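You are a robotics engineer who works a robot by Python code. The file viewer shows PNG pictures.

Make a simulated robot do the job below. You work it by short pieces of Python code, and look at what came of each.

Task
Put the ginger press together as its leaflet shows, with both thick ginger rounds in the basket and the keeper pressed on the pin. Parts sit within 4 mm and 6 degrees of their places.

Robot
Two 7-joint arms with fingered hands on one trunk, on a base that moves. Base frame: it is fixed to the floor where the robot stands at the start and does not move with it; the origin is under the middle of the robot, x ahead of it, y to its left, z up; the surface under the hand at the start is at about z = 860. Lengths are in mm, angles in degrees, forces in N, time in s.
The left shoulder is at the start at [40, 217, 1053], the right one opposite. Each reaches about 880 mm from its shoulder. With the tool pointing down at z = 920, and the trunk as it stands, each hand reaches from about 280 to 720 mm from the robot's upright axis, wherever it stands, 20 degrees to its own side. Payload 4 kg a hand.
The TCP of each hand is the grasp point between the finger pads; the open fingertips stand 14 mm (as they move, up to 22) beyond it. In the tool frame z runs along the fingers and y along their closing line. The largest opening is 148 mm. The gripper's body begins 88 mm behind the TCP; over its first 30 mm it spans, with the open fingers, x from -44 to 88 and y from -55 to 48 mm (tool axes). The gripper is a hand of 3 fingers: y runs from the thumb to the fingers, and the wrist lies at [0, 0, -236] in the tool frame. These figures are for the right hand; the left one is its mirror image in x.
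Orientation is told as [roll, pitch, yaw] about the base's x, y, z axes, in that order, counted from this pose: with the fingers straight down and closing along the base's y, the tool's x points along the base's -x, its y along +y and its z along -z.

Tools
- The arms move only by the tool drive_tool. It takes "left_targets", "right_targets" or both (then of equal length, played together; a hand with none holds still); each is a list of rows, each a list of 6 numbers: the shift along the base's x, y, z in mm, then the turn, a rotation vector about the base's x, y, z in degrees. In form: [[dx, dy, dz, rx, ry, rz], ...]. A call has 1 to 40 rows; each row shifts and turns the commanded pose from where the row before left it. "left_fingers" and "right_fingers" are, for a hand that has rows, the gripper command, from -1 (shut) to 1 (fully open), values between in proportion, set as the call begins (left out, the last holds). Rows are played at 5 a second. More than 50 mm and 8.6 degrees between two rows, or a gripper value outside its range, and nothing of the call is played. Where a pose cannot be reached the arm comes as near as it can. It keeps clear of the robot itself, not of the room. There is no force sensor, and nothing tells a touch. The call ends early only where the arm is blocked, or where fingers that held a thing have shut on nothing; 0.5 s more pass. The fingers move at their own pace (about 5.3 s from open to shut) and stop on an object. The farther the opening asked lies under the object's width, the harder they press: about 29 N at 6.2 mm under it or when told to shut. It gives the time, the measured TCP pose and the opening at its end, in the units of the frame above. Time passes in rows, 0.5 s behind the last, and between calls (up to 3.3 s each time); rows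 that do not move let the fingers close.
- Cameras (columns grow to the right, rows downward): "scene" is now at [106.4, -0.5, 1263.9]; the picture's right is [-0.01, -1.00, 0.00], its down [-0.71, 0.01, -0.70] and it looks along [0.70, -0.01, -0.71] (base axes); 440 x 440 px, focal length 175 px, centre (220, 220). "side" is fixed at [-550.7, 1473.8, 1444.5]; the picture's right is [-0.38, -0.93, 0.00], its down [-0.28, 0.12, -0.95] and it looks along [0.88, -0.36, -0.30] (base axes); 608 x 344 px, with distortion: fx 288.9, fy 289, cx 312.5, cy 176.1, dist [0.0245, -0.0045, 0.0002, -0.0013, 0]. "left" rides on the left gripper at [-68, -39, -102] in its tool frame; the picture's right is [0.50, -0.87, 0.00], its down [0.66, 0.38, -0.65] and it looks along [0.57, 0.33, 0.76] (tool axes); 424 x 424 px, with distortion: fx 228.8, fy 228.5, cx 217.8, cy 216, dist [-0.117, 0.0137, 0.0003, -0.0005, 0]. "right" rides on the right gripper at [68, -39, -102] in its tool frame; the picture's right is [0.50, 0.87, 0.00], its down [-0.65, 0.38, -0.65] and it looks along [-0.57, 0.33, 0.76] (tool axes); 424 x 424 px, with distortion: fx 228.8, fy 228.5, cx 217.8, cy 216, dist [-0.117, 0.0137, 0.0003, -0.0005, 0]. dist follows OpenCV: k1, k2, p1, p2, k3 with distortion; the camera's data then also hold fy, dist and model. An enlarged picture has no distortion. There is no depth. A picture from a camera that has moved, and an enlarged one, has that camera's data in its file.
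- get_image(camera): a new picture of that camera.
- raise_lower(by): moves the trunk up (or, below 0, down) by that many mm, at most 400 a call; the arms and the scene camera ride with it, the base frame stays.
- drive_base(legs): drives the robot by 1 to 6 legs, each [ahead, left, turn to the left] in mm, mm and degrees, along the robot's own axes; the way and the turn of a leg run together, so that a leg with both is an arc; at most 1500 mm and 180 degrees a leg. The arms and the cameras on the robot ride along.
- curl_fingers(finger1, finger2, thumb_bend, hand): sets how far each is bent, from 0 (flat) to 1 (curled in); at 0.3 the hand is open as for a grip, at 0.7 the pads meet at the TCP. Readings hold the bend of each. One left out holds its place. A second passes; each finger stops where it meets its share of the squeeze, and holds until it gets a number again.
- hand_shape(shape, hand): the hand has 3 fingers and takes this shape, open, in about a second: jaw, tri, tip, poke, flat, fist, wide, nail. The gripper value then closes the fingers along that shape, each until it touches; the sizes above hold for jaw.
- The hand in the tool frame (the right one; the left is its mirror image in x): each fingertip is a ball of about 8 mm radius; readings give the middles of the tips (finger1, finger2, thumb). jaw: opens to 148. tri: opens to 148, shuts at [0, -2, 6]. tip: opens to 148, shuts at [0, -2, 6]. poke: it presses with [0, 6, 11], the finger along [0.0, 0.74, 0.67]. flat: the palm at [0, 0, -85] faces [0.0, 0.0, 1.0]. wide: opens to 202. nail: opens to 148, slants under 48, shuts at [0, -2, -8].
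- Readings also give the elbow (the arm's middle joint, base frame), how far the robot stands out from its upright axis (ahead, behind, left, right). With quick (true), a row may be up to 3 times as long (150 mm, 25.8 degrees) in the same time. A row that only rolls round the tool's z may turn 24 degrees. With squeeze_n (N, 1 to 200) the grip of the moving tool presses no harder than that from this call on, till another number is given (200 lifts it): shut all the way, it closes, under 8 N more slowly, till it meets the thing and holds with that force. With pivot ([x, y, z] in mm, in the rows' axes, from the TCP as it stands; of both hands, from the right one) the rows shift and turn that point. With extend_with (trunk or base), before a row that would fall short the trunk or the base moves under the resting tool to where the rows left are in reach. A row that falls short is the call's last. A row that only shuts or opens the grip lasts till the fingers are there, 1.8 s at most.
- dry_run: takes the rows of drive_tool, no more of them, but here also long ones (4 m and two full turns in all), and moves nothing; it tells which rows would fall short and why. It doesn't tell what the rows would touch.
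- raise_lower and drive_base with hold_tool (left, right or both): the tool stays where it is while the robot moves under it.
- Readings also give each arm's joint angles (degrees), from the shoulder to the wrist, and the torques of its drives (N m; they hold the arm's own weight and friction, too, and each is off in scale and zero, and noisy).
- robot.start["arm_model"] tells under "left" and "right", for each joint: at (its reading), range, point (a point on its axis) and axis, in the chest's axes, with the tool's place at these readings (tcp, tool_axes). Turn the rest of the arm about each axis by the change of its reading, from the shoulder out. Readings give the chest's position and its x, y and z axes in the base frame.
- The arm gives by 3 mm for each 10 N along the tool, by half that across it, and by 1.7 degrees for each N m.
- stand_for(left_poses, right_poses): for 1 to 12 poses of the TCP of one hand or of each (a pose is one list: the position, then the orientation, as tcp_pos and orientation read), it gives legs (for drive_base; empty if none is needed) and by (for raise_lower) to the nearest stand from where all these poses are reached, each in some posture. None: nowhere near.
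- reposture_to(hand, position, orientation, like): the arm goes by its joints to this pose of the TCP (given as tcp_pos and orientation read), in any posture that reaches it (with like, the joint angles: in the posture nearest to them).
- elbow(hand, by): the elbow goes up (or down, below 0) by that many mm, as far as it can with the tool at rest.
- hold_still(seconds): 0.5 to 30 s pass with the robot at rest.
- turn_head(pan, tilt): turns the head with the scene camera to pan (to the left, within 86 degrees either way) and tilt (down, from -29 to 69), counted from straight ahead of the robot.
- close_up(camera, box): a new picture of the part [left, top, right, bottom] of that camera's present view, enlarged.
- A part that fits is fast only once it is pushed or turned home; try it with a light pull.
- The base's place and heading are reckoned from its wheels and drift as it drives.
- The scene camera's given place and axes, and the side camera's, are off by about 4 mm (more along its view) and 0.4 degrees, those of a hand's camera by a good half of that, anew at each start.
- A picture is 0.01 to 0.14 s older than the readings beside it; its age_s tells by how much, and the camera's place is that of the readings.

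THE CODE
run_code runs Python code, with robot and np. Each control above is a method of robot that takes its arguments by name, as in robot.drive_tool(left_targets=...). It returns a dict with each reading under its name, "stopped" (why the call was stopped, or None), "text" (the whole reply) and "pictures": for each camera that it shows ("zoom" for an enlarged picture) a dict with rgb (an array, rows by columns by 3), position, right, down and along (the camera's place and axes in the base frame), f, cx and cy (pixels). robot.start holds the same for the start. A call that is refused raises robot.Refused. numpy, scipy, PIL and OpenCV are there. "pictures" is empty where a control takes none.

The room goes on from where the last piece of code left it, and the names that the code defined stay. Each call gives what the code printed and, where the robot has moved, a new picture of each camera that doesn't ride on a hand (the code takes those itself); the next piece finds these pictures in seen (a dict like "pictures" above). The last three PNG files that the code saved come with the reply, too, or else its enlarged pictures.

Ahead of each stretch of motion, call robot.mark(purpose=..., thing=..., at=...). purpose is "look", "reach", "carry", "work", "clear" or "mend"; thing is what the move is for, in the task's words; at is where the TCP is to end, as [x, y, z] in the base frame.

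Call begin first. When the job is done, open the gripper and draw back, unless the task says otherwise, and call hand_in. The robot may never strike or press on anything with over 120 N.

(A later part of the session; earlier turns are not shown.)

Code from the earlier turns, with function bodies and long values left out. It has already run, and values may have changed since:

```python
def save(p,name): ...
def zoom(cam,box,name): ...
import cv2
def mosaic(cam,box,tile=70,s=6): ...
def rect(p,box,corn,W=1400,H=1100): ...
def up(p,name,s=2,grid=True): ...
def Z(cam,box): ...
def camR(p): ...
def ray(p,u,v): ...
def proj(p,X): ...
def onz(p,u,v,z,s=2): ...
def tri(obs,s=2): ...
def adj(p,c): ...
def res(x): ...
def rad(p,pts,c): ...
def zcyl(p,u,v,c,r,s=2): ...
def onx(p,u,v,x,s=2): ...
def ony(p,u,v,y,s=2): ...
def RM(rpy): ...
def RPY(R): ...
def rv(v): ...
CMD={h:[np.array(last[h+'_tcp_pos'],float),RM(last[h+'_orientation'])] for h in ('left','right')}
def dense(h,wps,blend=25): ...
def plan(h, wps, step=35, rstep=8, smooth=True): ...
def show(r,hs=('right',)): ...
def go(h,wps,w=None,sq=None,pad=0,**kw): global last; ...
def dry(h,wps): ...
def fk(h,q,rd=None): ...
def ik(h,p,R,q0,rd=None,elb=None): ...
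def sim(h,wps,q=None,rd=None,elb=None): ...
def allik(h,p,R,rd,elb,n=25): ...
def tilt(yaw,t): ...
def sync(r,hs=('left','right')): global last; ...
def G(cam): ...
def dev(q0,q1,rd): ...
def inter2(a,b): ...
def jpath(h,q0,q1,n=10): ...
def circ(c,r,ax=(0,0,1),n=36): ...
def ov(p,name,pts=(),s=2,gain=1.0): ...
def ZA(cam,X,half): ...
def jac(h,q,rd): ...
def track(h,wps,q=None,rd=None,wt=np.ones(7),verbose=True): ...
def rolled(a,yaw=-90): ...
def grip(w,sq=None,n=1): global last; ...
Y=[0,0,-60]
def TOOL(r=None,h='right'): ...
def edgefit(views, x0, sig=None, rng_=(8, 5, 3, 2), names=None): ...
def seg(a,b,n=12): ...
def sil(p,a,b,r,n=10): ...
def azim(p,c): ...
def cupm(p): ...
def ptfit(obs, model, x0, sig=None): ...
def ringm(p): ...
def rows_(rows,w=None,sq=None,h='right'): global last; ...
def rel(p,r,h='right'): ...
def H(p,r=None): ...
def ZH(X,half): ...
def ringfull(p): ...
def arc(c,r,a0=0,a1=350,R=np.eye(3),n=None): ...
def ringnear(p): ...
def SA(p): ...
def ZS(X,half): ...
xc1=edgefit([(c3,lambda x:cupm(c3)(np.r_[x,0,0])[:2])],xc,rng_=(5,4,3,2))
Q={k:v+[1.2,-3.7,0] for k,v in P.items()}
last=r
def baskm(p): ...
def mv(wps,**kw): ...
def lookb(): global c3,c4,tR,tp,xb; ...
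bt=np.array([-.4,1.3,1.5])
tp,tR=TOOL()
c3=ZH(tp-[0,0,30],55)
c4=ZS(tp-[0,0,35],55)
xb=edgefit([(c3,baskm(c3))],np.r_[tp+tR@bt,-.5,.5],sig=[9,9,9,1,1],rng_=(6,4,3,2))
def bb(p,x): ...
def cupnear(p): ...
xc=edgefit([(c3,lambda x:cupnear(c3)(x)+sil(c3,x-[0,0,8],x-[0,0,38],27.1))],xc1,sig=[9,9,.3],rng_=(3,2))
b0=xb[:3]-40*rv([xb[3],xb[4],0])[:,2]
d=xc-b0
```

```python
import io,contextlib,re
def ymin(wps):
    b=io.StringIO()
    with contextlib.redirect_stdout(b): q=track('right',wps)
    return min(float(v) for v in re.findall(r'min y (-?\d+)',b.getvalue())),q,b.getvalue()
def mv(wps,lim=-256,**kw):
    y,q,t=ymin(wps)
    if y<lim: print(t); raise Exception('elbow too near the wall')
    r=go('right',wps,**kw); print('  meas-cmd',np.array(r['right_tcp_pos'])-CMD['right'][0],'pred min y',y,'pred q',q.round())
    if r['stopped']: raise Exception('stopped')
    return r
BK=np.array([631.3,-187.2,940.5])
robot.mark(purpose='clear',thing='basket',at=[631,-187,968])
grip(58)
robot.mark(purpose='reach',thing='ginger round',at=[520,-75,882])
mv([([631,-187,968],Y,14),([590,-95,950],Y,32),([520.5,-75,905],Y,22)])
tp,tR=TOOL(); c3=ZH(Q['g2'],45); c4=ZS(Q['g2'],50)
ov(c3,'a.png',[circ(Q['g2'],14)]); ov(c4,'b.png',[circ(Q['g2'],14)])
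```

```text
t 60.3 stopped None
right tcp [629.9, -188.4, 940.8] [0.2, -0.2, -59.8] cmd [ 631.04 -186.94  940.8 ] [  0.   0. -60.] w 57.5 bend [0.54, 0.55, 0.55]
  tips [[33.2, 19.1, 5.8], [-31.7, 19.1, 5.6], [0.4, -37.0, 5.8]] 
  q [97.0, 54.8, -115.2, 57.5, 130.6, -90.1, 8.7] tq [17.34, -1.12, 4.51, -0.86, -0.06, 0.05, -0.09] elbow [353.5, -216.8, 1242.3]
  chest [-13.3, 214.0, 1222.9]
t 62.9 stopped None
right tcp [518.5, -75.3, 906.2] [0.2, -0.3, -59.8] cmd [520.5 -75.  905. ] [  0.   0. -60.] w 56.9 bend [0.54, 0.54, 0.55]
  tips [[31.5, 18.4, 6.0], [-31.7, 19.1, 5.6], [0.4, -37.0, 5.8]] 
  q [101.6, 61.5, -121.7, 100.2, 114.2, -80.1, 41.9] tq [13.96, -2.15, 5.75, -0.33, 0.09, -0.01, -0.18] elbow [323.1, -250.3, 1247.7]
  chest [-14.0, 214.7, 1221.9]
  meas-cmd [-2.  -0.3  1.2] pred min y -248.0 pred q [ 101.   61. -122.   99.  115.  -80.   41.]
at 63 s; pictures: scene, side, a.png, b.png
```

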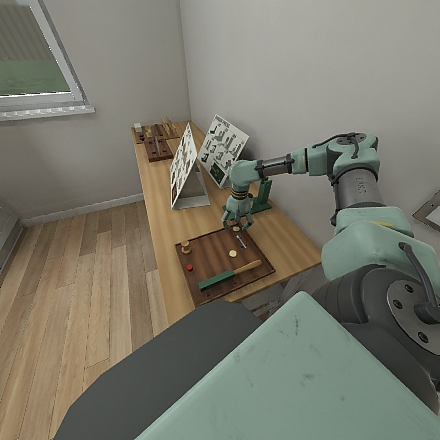

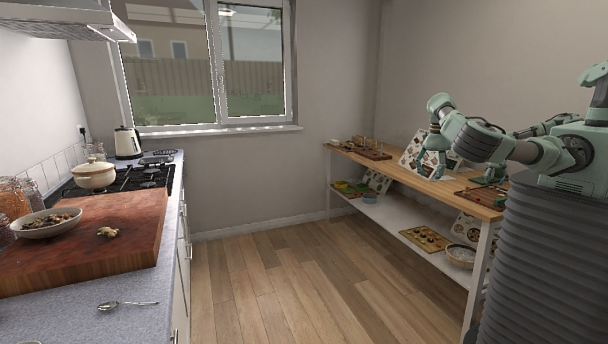

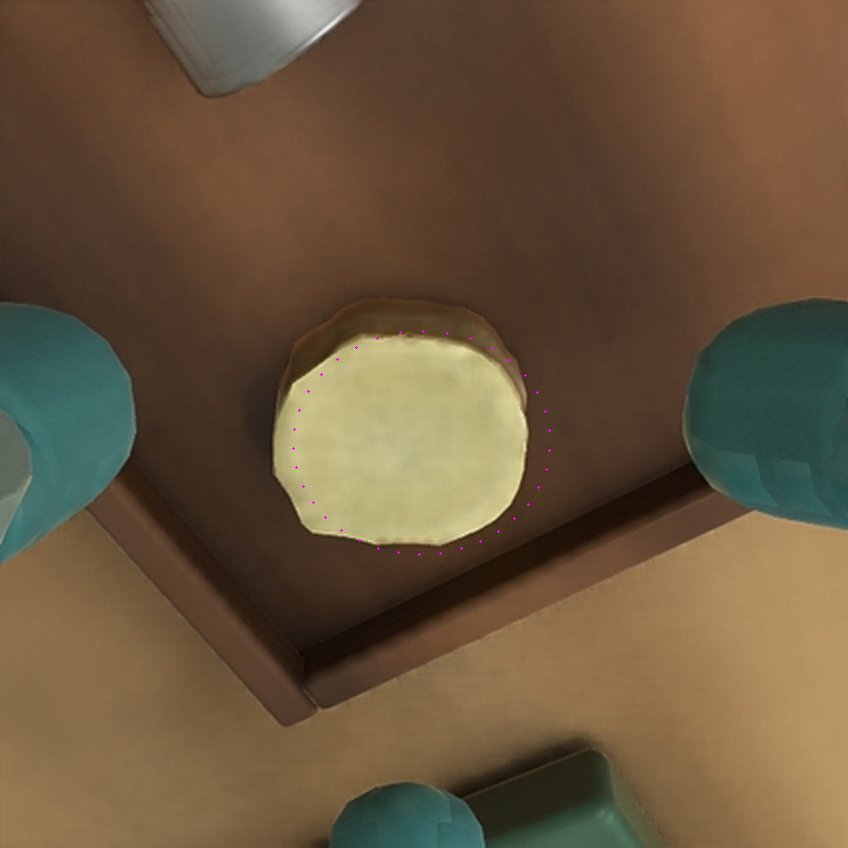

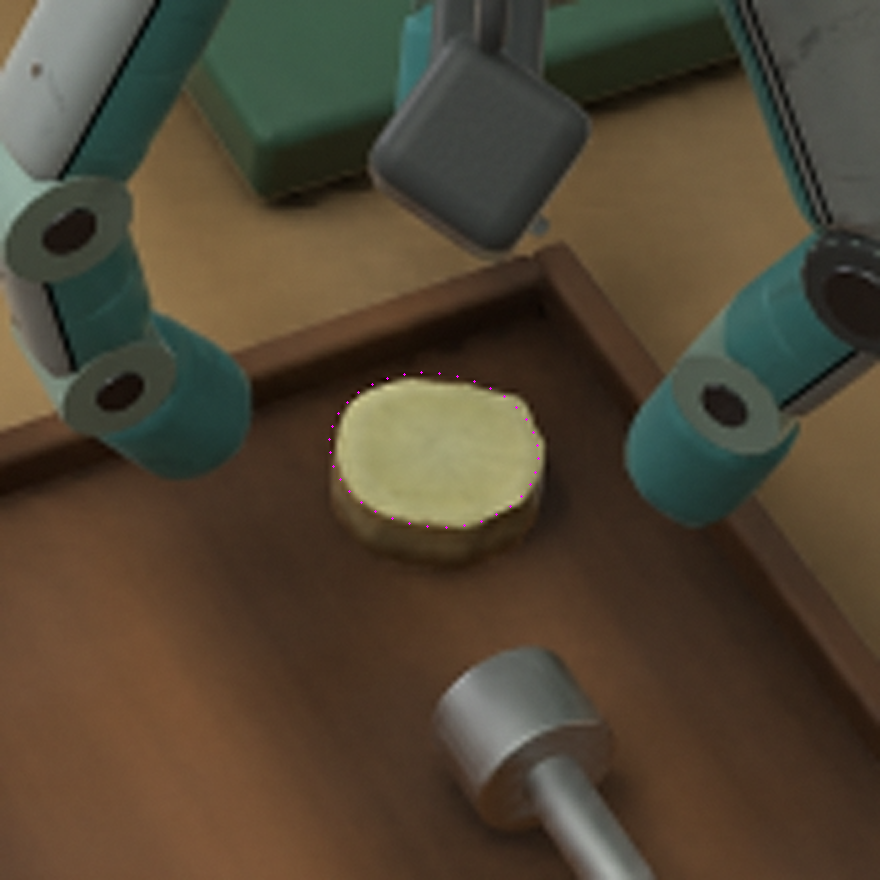

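```python
def roundc(p,z):
    im=p['rgb'].astype(int); m=((im[...,1]>im[...,0]*0.9)&(im[...,1]>110)&(im[...,2]<im[...,1]*0.85)&(im[...,0]>im[...,1]*0.85)).astype(np.uint8)
    m=cv2.morphologyEx(m,cv2.MORPH_OPEN,np.ones((5,5))); cs,_=cv2.findContours(m,0,1); c=max(cs,key=cv2.contourArea)[:,0]+0.5
    X=np.array([onz(p,u,v,z,1) for u,v in c]); M=cv2.moments((X[:,:2]-X[0,:2]).astype(np.float32)); ce=X[0,:2]+[M['m10']/M['m00'],M['m01']/M['m00']]
    r=np.linalg.norm(X[:,:2]-ce,axis=1); print('round',ce,r.min(),r.mean(),r.max()); return np.r_[ce,z]
g=roundc(c3,875.3)
print('far rim inner bottom',onz(c3,305,655,867.3)-g,onz(c3,690,465,867.3)-g,'right rim inner top',onz(c3,303,688,873)-g,onz(c3,118,482,873)-g,'pin head',onz(c3,212,96,884)-g)
print('thick',zcyl(c3,400,297,g,13.5))
print(ymin([(g+[0,0,6],[0,0,-88])]))
```

```text
round [519.15 -75.47] 12.278403855048303 13.560136591362728 15.05351726656716
far rim inner bottom [ 25.01 -28.66  -8.  ] [22.87 25.95 -8.  ] right rim inner top [ 25.69 -29.04  -2.3 ] [-10.86 -30.78  -2.3 ] pin head [-42.83   5.69   8.7 ]
thick 866.5329724186397
(-249.0, array([  99.95,   59.51, -125.  ,   97.92,  112.49,  -74.54,   67.46]), '[519. -75. 881.] [  0.   0. -88.] q [ 100.   60. -125.   98.  112.  -75.   67.] elbow [ 333. -242. 1241.] min y -249\n')
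at 63 s; pictures: none, as the robot has not moved
```

```python
Y2=[0,0,-87]
off=np.array([-1.2,-0.3,0.9])   # usual measured minus commanded
t=np.array([519.2,-74.9,881.2])-off
mv([(t+[0,0,11],Y2,2.0),(t+[0,0,2],Y2,4),(t,Y2,2)],w=35)
def look(half=40,dz=8,gain=1.2):
    global tp,tR,c3,c4
    tp,tR=TOOL(); c3=ZH(tp+tR@[0,0,dz],half); c4=ZS(tp+tR@[0,0,dz],half+10); ov(c3,'a.png',gain=gain); ov(c4,'b.png',gain=gain)
look(); roundc(c3,875.5)
```

```text
t 66.0 stopped None
right tcp [519.7, -73.9, 880.7] [-0.2, -0.1, -86.9] cmd [520.4 -74.6 880.3] [  0.   0. -87.] w 35.5 bend [0.61, 0.61, 0.6]
  tips [[22.0, 13.3, 5.8], [-21.7, 13.5, 5.9], [0.0, -25.0, 6.1]] 
  q [97.6, 60.7, -121.2, 98.6, 111.7, -76.9, 67.6] tq [13.95, -1.76, 5.56, -0.41, -0.01, -0.04, -0.17] elbow [326.6, -246.6, 1237.3]
  chest [-14.3, 215.4, 1223.9]
  meas-cmd [-0.7  0.7  0.4] pred min y -249.0 pred q [ 100.   59. -125.   98.  113.  -74.   66.]
round [520.51 -74.43] 11.987293195344805 13.418333641834055 14.680842696392862
at 66 s; pictures: scene, side, a.png, b.png
```

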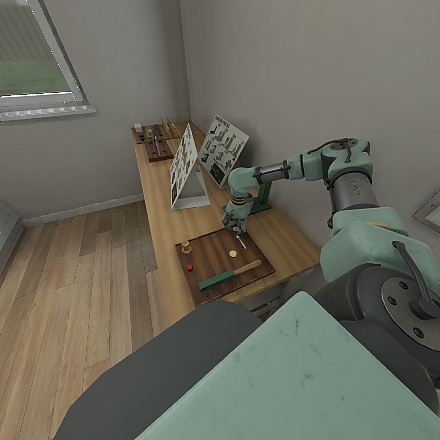

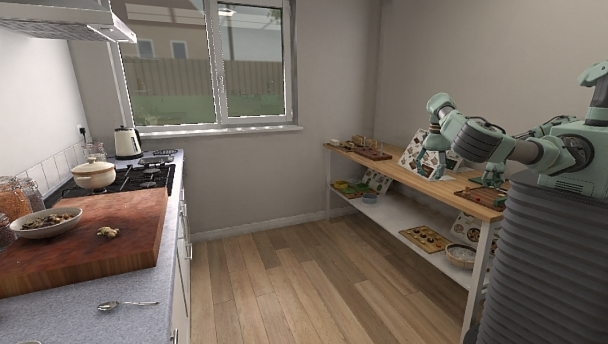

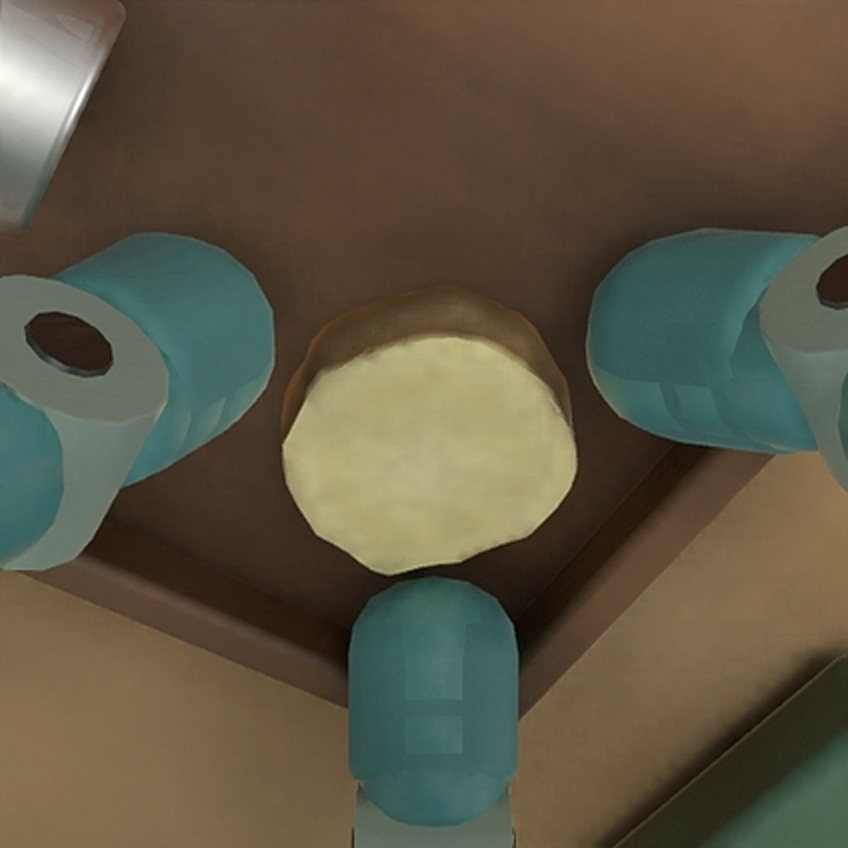

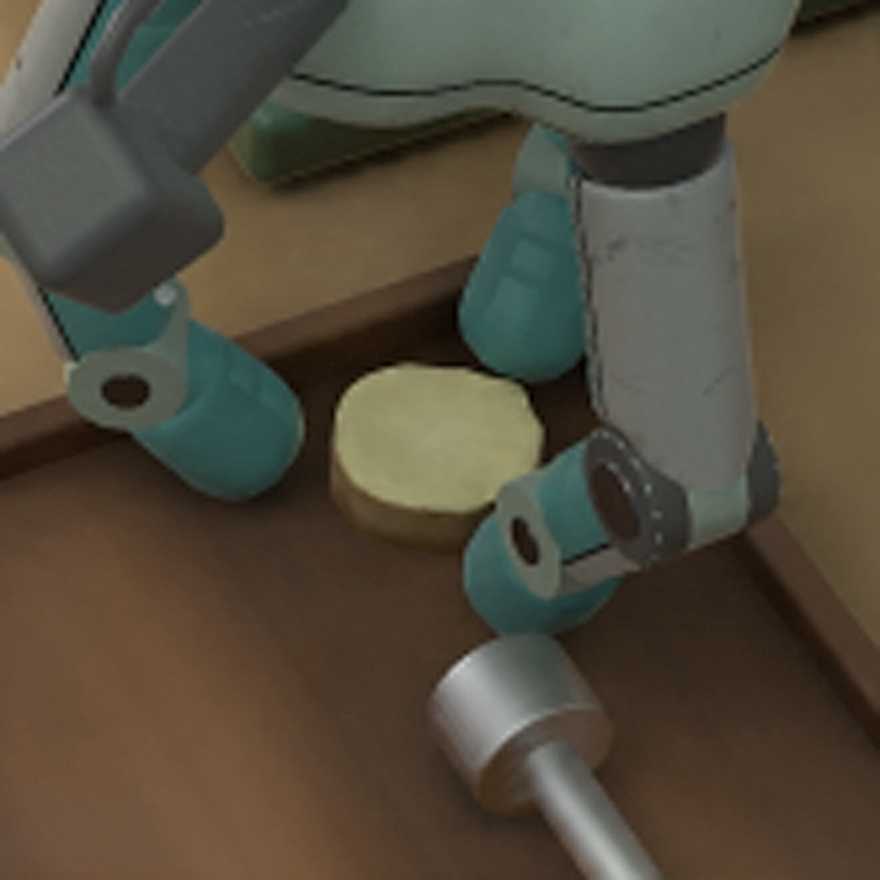

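```python
rows_([(0,0,-1)]+[(0,0,0)]*5,w=0,sq=5)
look()
if 20<last['right_gripper_width']<29:
    robot.mark(purpose='carry',thing='ginger round',at=[631,-187,955])
    rows_([(0,0,2),(0,0,3),(0,0,5),(0,0,6)]); look()
```

```text
t 67.3 stopped None
right tcp [518.5, -75.0, 880.8] [-0.2, 0.0, -86.9] cmd [520.4 -74.6 879.3] [  0.   0. -87.] w 27.3 bend [0.64, 0.63, 0.63]
  tips [[18.5, 10.9, 5.6], [-18.3, 11.0, 5.3], [0.6, -19.8, 5.3]] 
  q [97.5, 60.7, -121.2, 98.6, 111.7, -76.8, 67.5] tq [13.76, -1.7, 4.93, -0.24, -0.04, -0.1, -0.14] elbow [329.9, -245.3, 1235.3]
  chest [-14.4, 215.5, 1223.9]
t 68.6 stopped None
right tcp [518.8, -75.8, 897.1] [-0.1, -0.1, -86.9] cmd [520.4 -74.6 895.3] [  0.   0. -87.] w 26.8 bend [0.64, 0.63, 0.63]
  tips [[18.5, 10.9, 5.6], [-18.1, 11.0, 5.2], [0.6, -19.8, 5.3]] 
  q [99.5, 61.3, -121.0, 99.4, 113.4, -79.2, 68.2] tq [14.86, -1.92, 5.7, -0.14, 0.1, -0.02, -0.13] elbow [321.7, -248.7, 1240.7]
  chest [-14.3, 215.2, 1223.9]
at 69 s; pictures: scene, side, a.png, b.png
```

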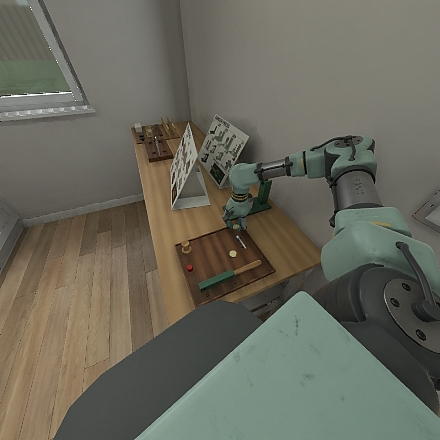

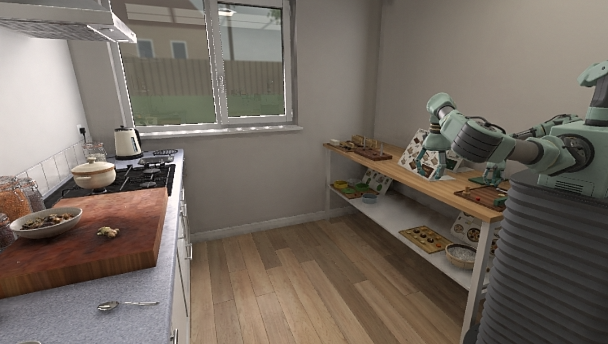

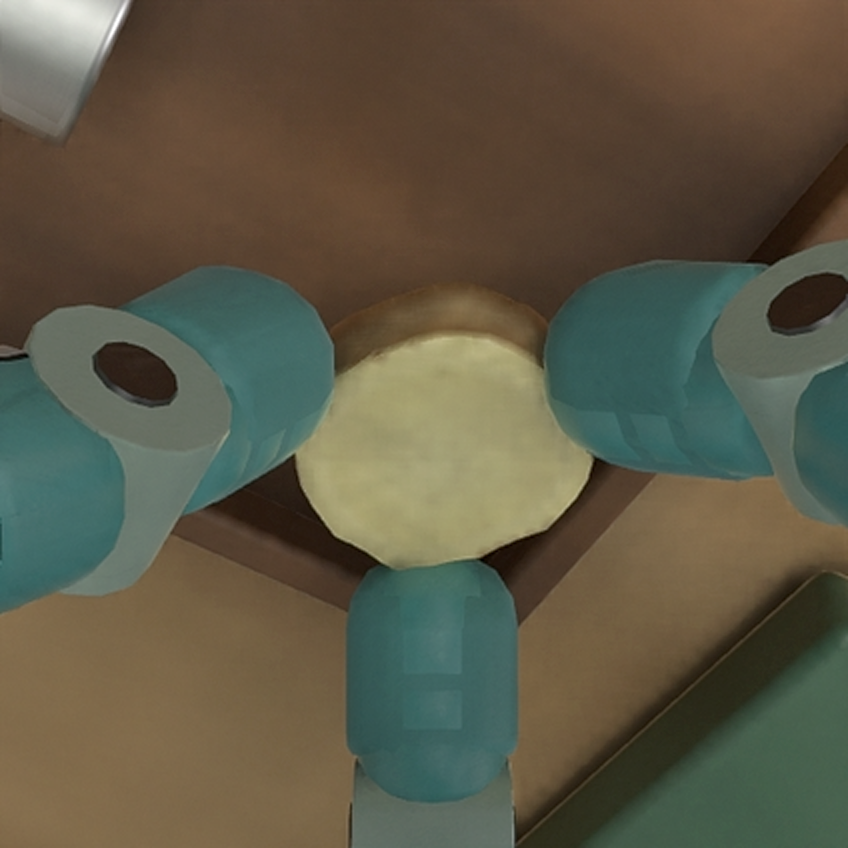

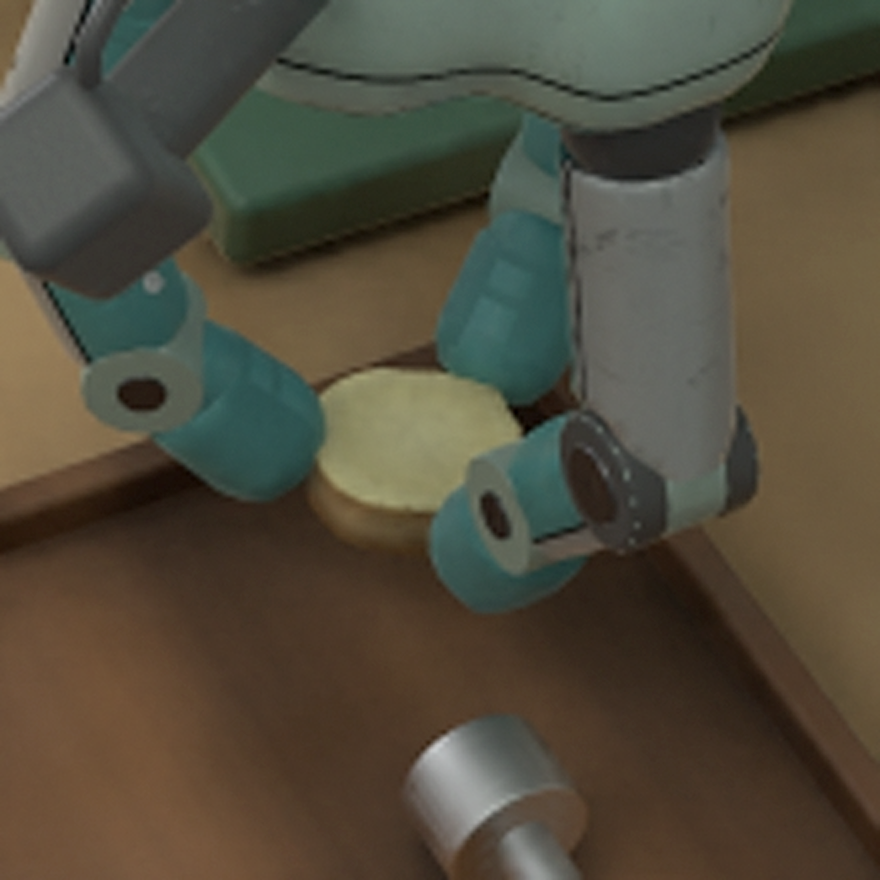

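```python
gt=tR.T@(roundc(c3,tp[2]-5.5)-tp); print(gt)
mv([([535,-80,918],Y2,12),([595,-125,962],Y2,24),([625,-178,962],Y2,20),([630.5,-186.6,954.8],Y2,6)])
def centre_check():
    look(); g=roundc(c3,tp[2]-5.5)
    def fn(x): a=azim(c3,x); return [arc(x,22.9,a-35,a+35),arc(x,20.9,a-35,a+35),arc(x,20.9,a+90,a+150),arc(x,20.9,a-150,a-90),arc(x-[0,0,12.4],29.1,a-45,a+45)]
    x=edgefit([(c3,fn)],BK,rng_=(6,4,3,2),names=['a.png']); print('basket-round',x-g); return x-g
d=centre_check()
```

```text
round [520.62 -75.78] 11.139672737180314 13.035356284766845 14.333547770366943
[-0.07  1.83  5.5 ]
t 71.7 stopped None
right tcp [630.1, -185.8, 957.0] [0.2, -0.1, -86.8] cmd [ 630.5 -186.6  954.8] [  0.   0. -87.] w 26.3 bend [0.63, 0.63, 0.63]
  tips [[17.7, 10.7, 5.4], [-17.5, 11.0, 5.3], [-0.1, -19.3, 4.7]] 
  q [97.8, 55.1, -113.2, 57.7, 130.8, -93.2, 37.2] tq [15.22, -2.24, 4.3, -1.2, -0.14, 0.13, -0.16] elbow [355.1, -216.6, 1244.7]
  chest [-14.3, 215.4, 1223.9]
  meas-cmd [-0.4  0.8  2.2] pred min y -246.0 pred q [  98.   54. -115.   56.  132.  -92.   36.]
round [ 631.49 -185.11] 10.034557183604734 12.638034080647467 14.410948151871985
fit [ 630.99 -186.62  942.55] med res 0.27 n 39
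basket-round [-0.49 -1.51 -8.95]
at 72 s; pictures: scene, side, b.png, a.png
```

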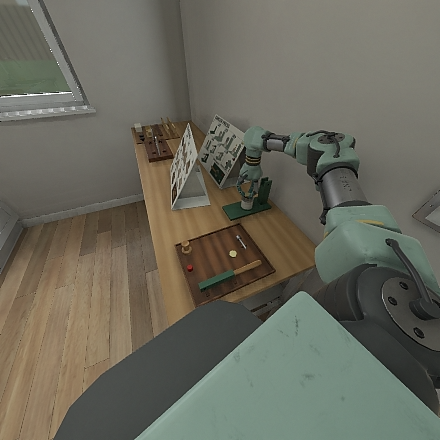

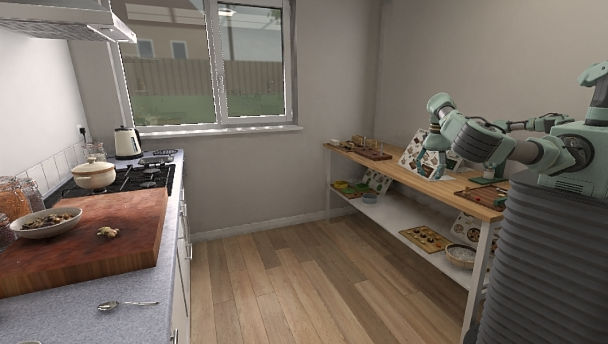

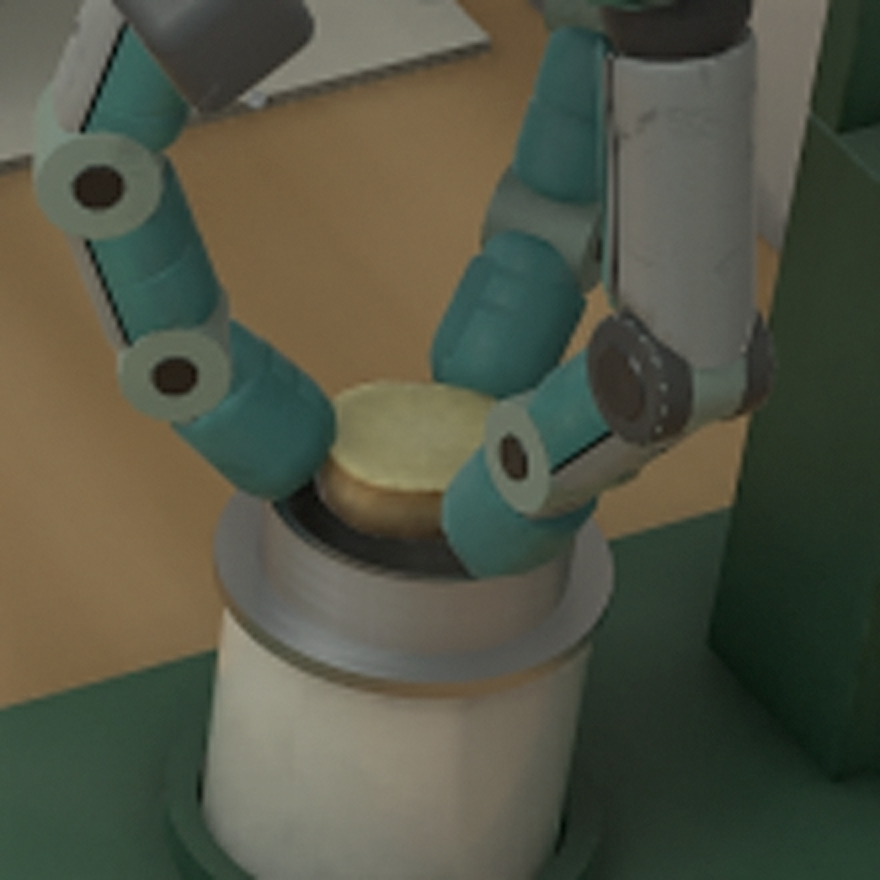

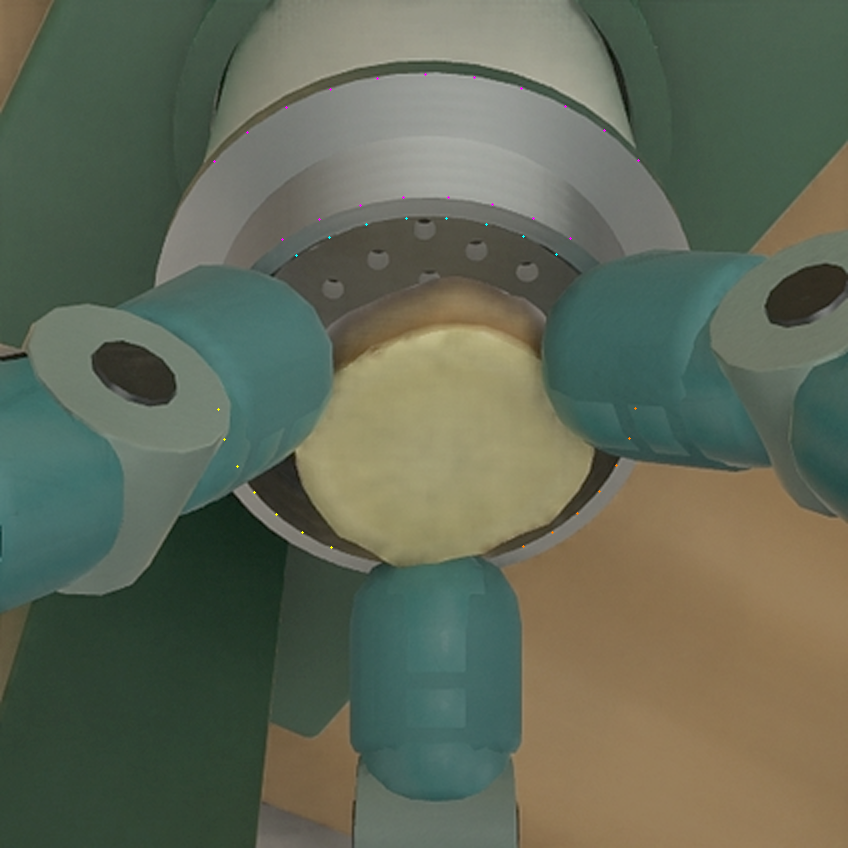

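```python
rows_([(-0.7,-1.1,0)])
robot.mark(purpose='clear',thing='ginger round',at=[630,-187,956])
grip(42); look(dz=25)
```

```text
t 72.0 stopped None
right tcp [630.3, -185.9, 957.2] [0.1, -0.1, -86.8] cmd [ 629.8 -187.7  954.8] [  0.   0. -87.] w 25.9 bend [0.63, 0.63, 0.63]
  tips [[18.3, 11.4, 6.2], [-18.1, 10.1, 5.2], [-0.4, -20.6, 6.0]] 
  q [97.8, 55.1, -113.2, 57.6, 130.8, -93.3, 37.2] tq [15.66, -0.87, 3.92, -1.24, -0.09, -0.06, -0.19] elbow [355.1, -216.6, 1244.7]
  chest [-14.3, 215.4, 1223.9]
t 73.4 stopped None
right tcp [629.5, -189.7, 955.7] [0.2, -0.1, -86.8] cmd [ 629.8 -187.7  954.8] [  0.   0. -87.] w 43.8 bend [0.58, 0.59, 0.58]
  tips [[26.0, 15.0, 6.2], [-25.5, 14.3, 5.3], [0.1, -29.0, 5.8]] 
  q [97.7, 55.3, -113.2, 57.7, 130.6, -93.1, 37.1] tq [17.11, -1.31, 4.67, -0.93, 0.01, 0.02, -0.12] elbow [351.9, -219.2, 1240.2]
  chest [-13.8, 215.1, 1223.9]
at 73 s; pictures: scene, side, a.png, b.png
```

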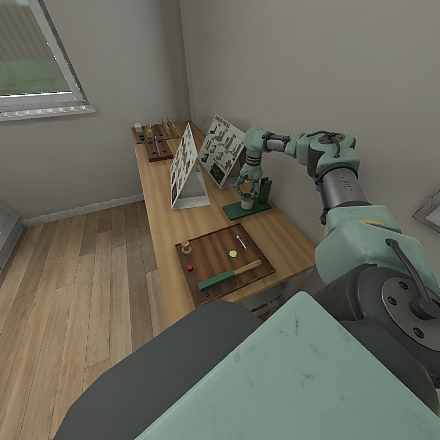

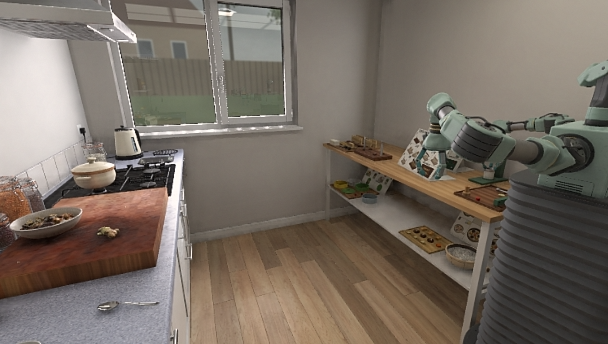

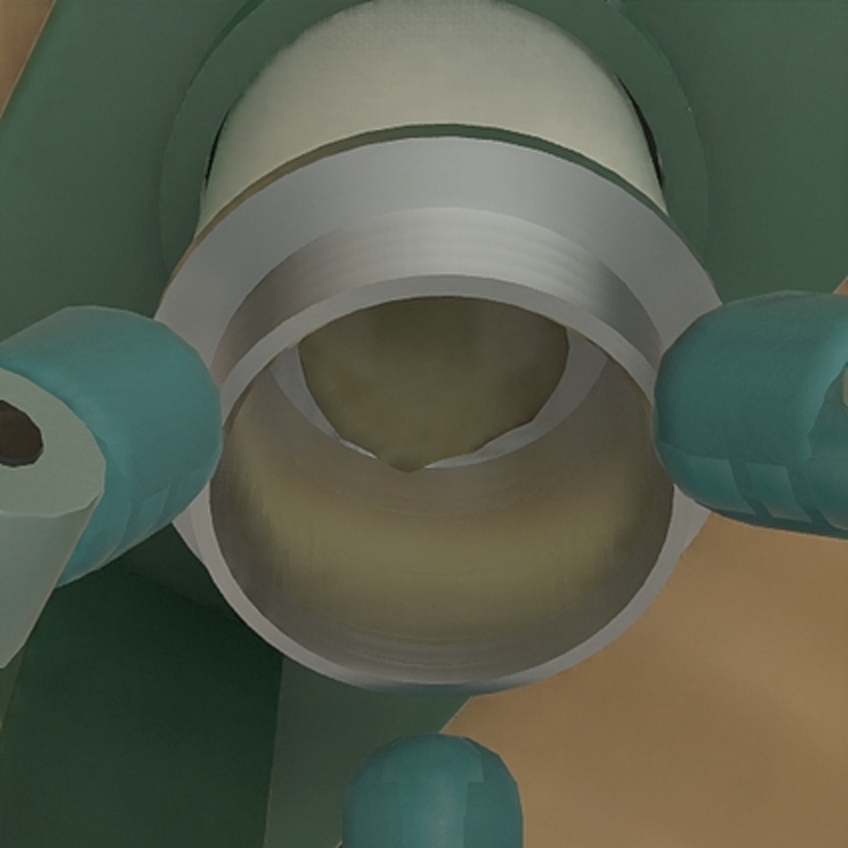

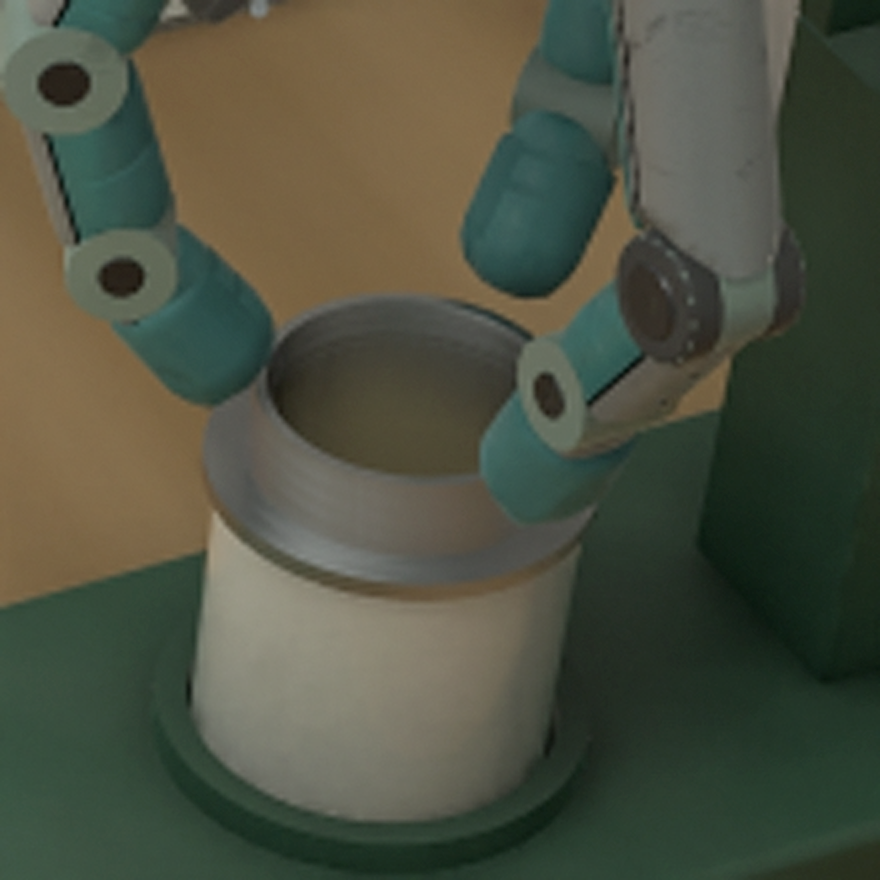

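```python
print([onz(c3,u,v,912)-tp for u,v in [(299,345),(569,338),(410,470)]])
robot.mark(purpose='reach',thing='second ginger round',at=[411,-7,881])
mv([([622,-165,965],Y2,14),([580,-80,955],Y2,35),([500,-10,930],Y2,38),([430,-2,908],Y2,32),([412.3,-7,897],Y2,12)],w=42)
look(dz=20); g=roundc(c3,875.7); print(g-tp)
```

```text
[array([-11.18,  -6.76, -43.7 ]), array([ 12.18,   9.57, -43.7 ]), array([  7.11, -13.38, -43.7 ])]
t 76.6 stopped None
right tcp [410.3, -8.8, 897.2] [0.2, -0.2, -86.8] cmd [412.3  -7.  897. ] [  0.   0. -87.] w 43.3 bend [0.58, 0.59, 0.58]
  tips [[25.6, 14.7, 5.5], [-25.5, 14.3, 5.3], [0.1, -29.0, 5.8]] 
  q [102.3, 61.2, -125.3, 126.4, 101.9, -79.1, 97.1] tq [13.12, -1.7, 4.92, 1.26, 0.08, -0.01, -0.14] elbow [323.5, -250.6, 1251.4]
  chest [-14.5, 215.4, 1223.7]
  meas-cmd [-2.  -1.8  0.2] pred min y -248.0 pred q [ 101.   61. -124.  125.  102.  -79.   97.]
round [411.45  -8.65] 12.260348194943555 13.429767515090498 14.783497422798975
[  1.15   0.15 -21.5 ]
at 77 s; pictures: scene, side, a.png, b.png
```

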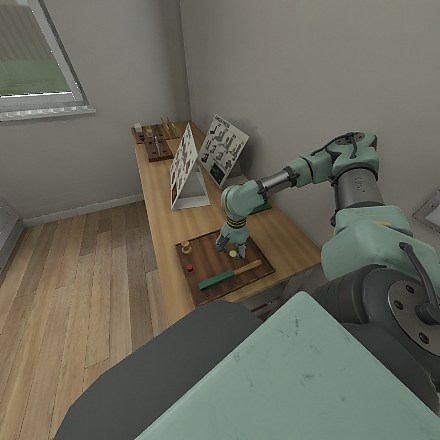

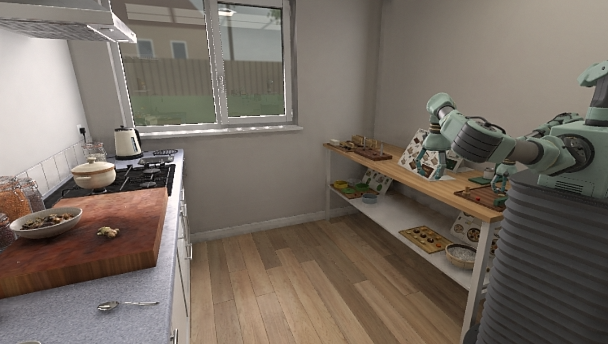

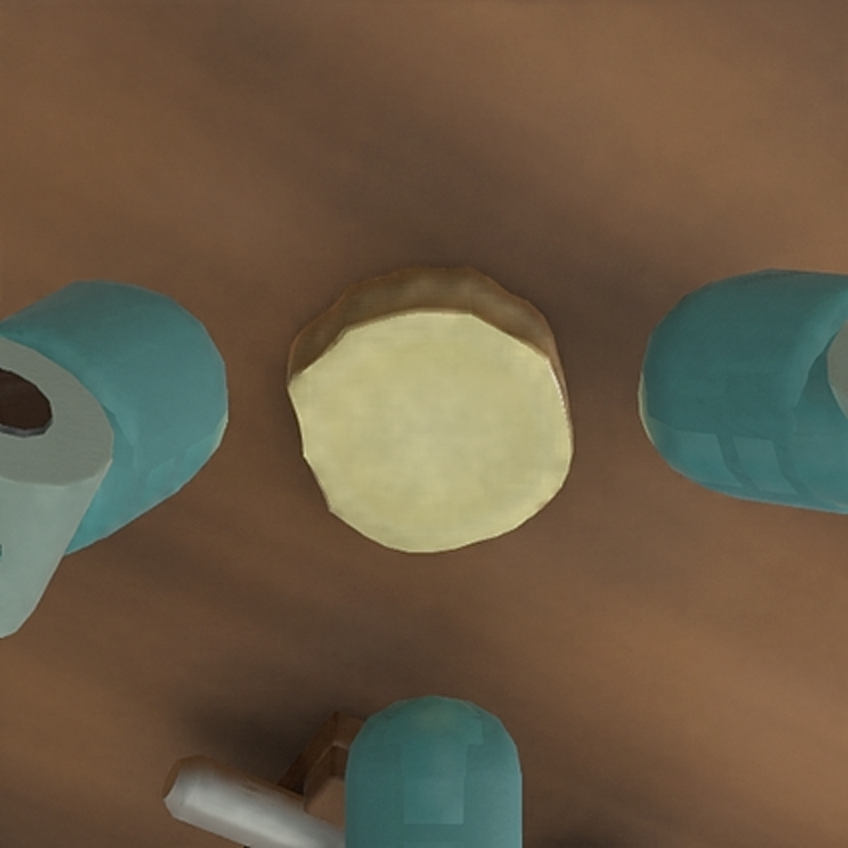

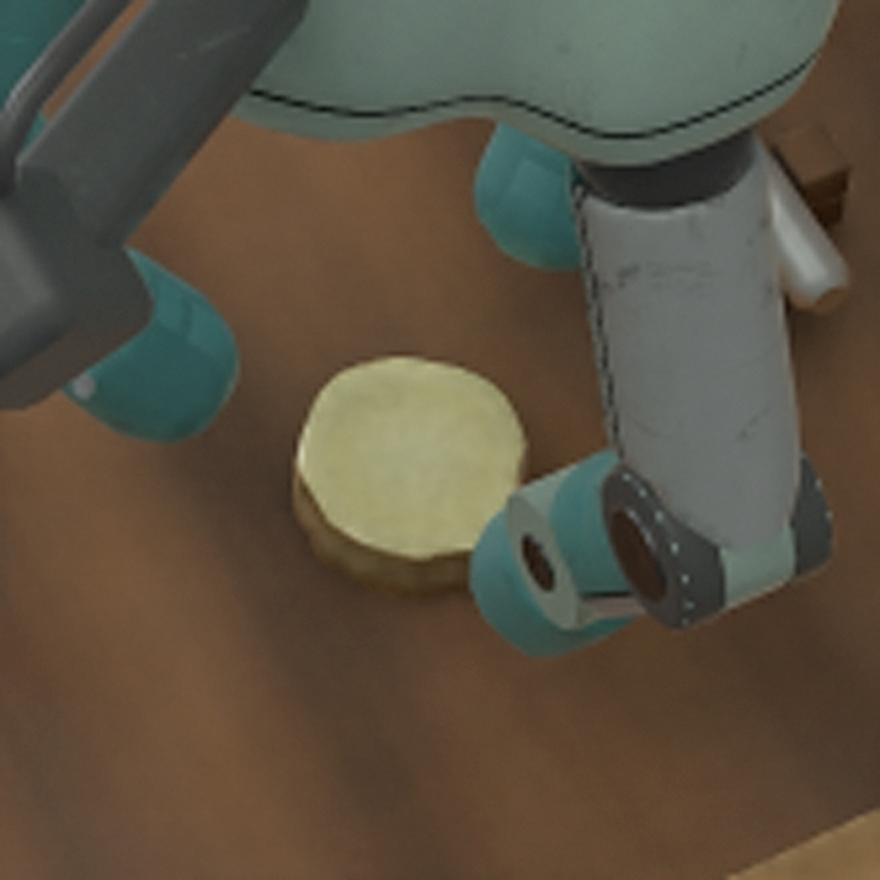

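```python
pinA=ZH([445,-63,877],50)
rows_([(0,0,-7),(0,0,-6),(0,0,-3),(0,0,-1.4)],w=36)
rows_([(0,0,0)]*6,w=0,sq=5)
if 20<last['right_gripper_width']<30:
    robot.mark(purpose='carry',thing='second ginger round',at=[630,-187,956])
    rows_([(0,0,2),(0,0,3),(0,0,5),(2,0,6)])
look()
```

```text
t 77.6 stopped None
right tcp [411.4, -7.8, 880.7] [0.3, -0.2, -86.8] cmd [412.3  -7.  879.6] [  0.   0. -87.] w 35.5 bend [0.61, 0.61, 0.61]
  tips [[21.8, 12.4, 5.6], [-22.0, 12.3, 5.7], [1.0, -25.1, 5.7]] 
  q [99.4, 60.7, -125.3, 125.3, 98.9, -77.2, 96.9] tq [11.67, -2.2, 4.54, 1.2, 0.0, 0.3, -0.1] elbow [326.1, -245.1, 1239.7]
  chest [-14.7, 215.5, 1223.7]
t 79.6 stopped None
right tcp [411.3, -7.6, 880.6] [0.2, -0.2, -86.8] cmd [412.3  -7.  879.6] [  0.   0. -87.] w 26.7 bend [0.63, 0.63, 0.63]
  tips [[18.2, 10.0, 4.5], [-18.4, 11.0, 5.1], [-0.5, -20.5, 6.0]] 
  q [99.4, 60.6, -125.3, 125.2, 99.0, -77.2, 96.8] tq [12.53, -1.64, 4.65, 0.76, -0.19, 0.0, -0.13] elbow [328.5, -246.7, 1239.2]
  chest [-14.8, 215.6, 1223.7]
t 81.0 stopped None
right tcp [412.8, -7.6, 895.1] [0.2, -0.2, -86.8] cmd [414.3  -7.  895.6] [  0.   0. -87.] w 26.7 bend [0.63, 0.63, 0.63]
  tips [[18.2, 10.0, 4.5], [-18.4, 11.0, 5.1], [-0.5, -20.5, 6.0]] 
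  q [101.9, 61.0, -125.0, 125.9, 101.9, -79.0, 96.8] tq [13.28, -2.6, 5.13, 0.73, 0.1, 0.01, -0.17] elbow [325.6, -248.6, 1249.1]
  chest [-14.4, 215.5, 1223.7]
at 81 s; pictures: scene, side, a.png, b.png
```

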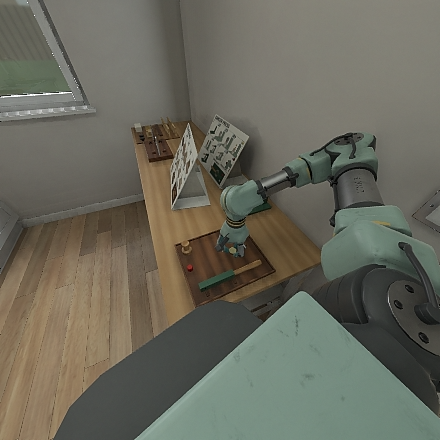

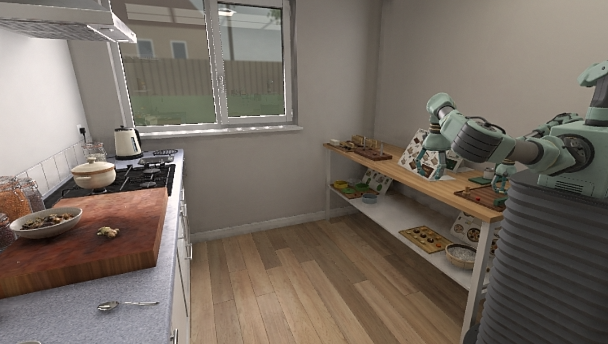

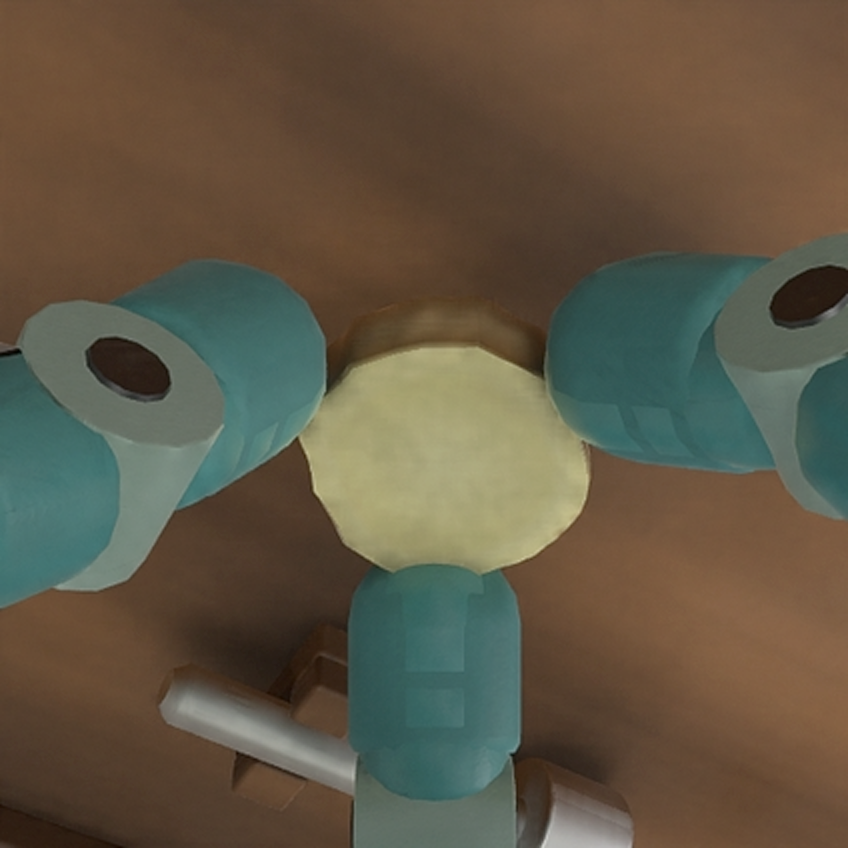

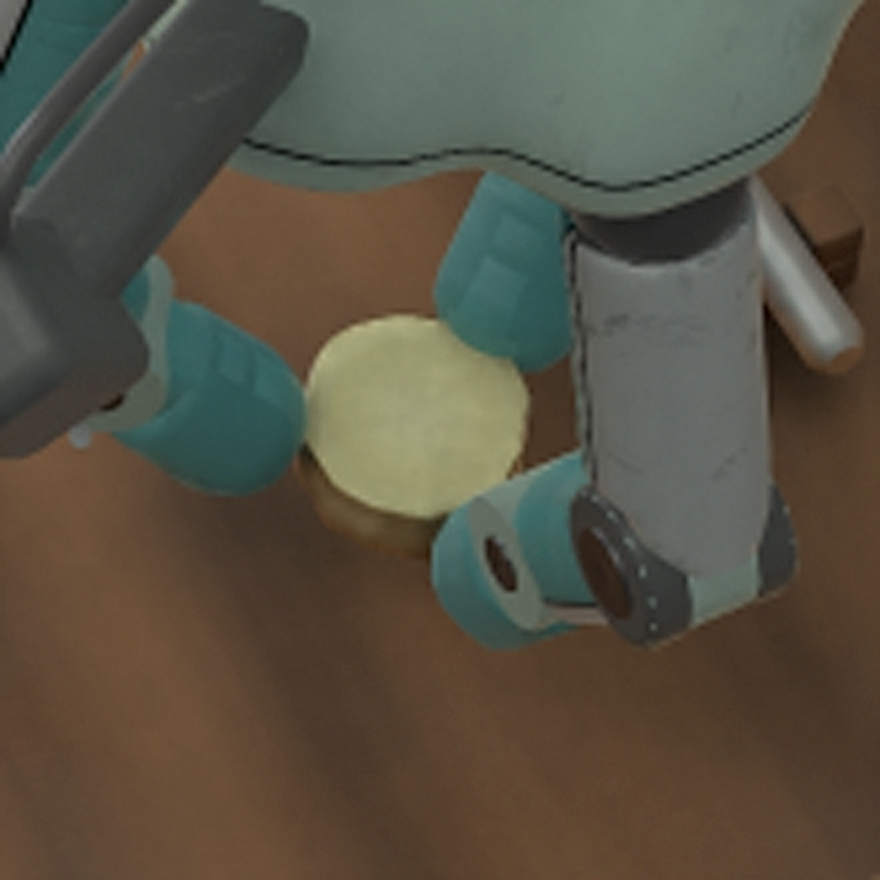

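```python
gt=tR.T@(roundc(c3,tp[2]-5.5)-tp); print(gt)
mv([([432,-3,908],Y2,12),([510,-15,935],Y2,28),([590,-105,962],Y2,30),([625,-178,962],Y2,22),([629.7,-187.2,954.8],Y2,6)])
d=centre_check()
```

```text
round [415.64  -7.97] 11.707415313673845 13.237651648231097 14.292126297635207
[-0.51  2.79  5.51]
t 84.7 stopped None
right tcp [628.1, -186.3, 956.6] [0.2, -0.1, -86.8] cmd [ 629.7 -187.2  954.8] [  0.   0. -87.] w 26.2 bend [0.63, 0.63, 0.63]
  tips [[18.2, 10.0, 4.5], [-17.1, 11.0, 5.8], [-0.5, -20.5, 6.0]] 
  q [97.5, 55.4, -112.4, 58.0, 130.4, -93.6, 37.6] tq [16.19, -0.99, 4.61, -0.94, -0.21, 0.15, -0.15] elbow [351.4, -215.1, 1243.3]
  chest [-13.9, 215.2, 1223.7]
  meas-cmd [-1.6  0.9  1.8] pred min y -244.0 pred q [  98.   54. -115.   56.  132.  -92.   36.]
round [ 630.06 -185.95] 8.6304741989703 12.006339593660961 14.925846519290559
fit [ 630.34 -186.6   942.67] med res 0.45 n 39
basket-round [ 0.28 -0.65 -8.43]
at 85 s; pictures: scene, side, b.png, a.png
```

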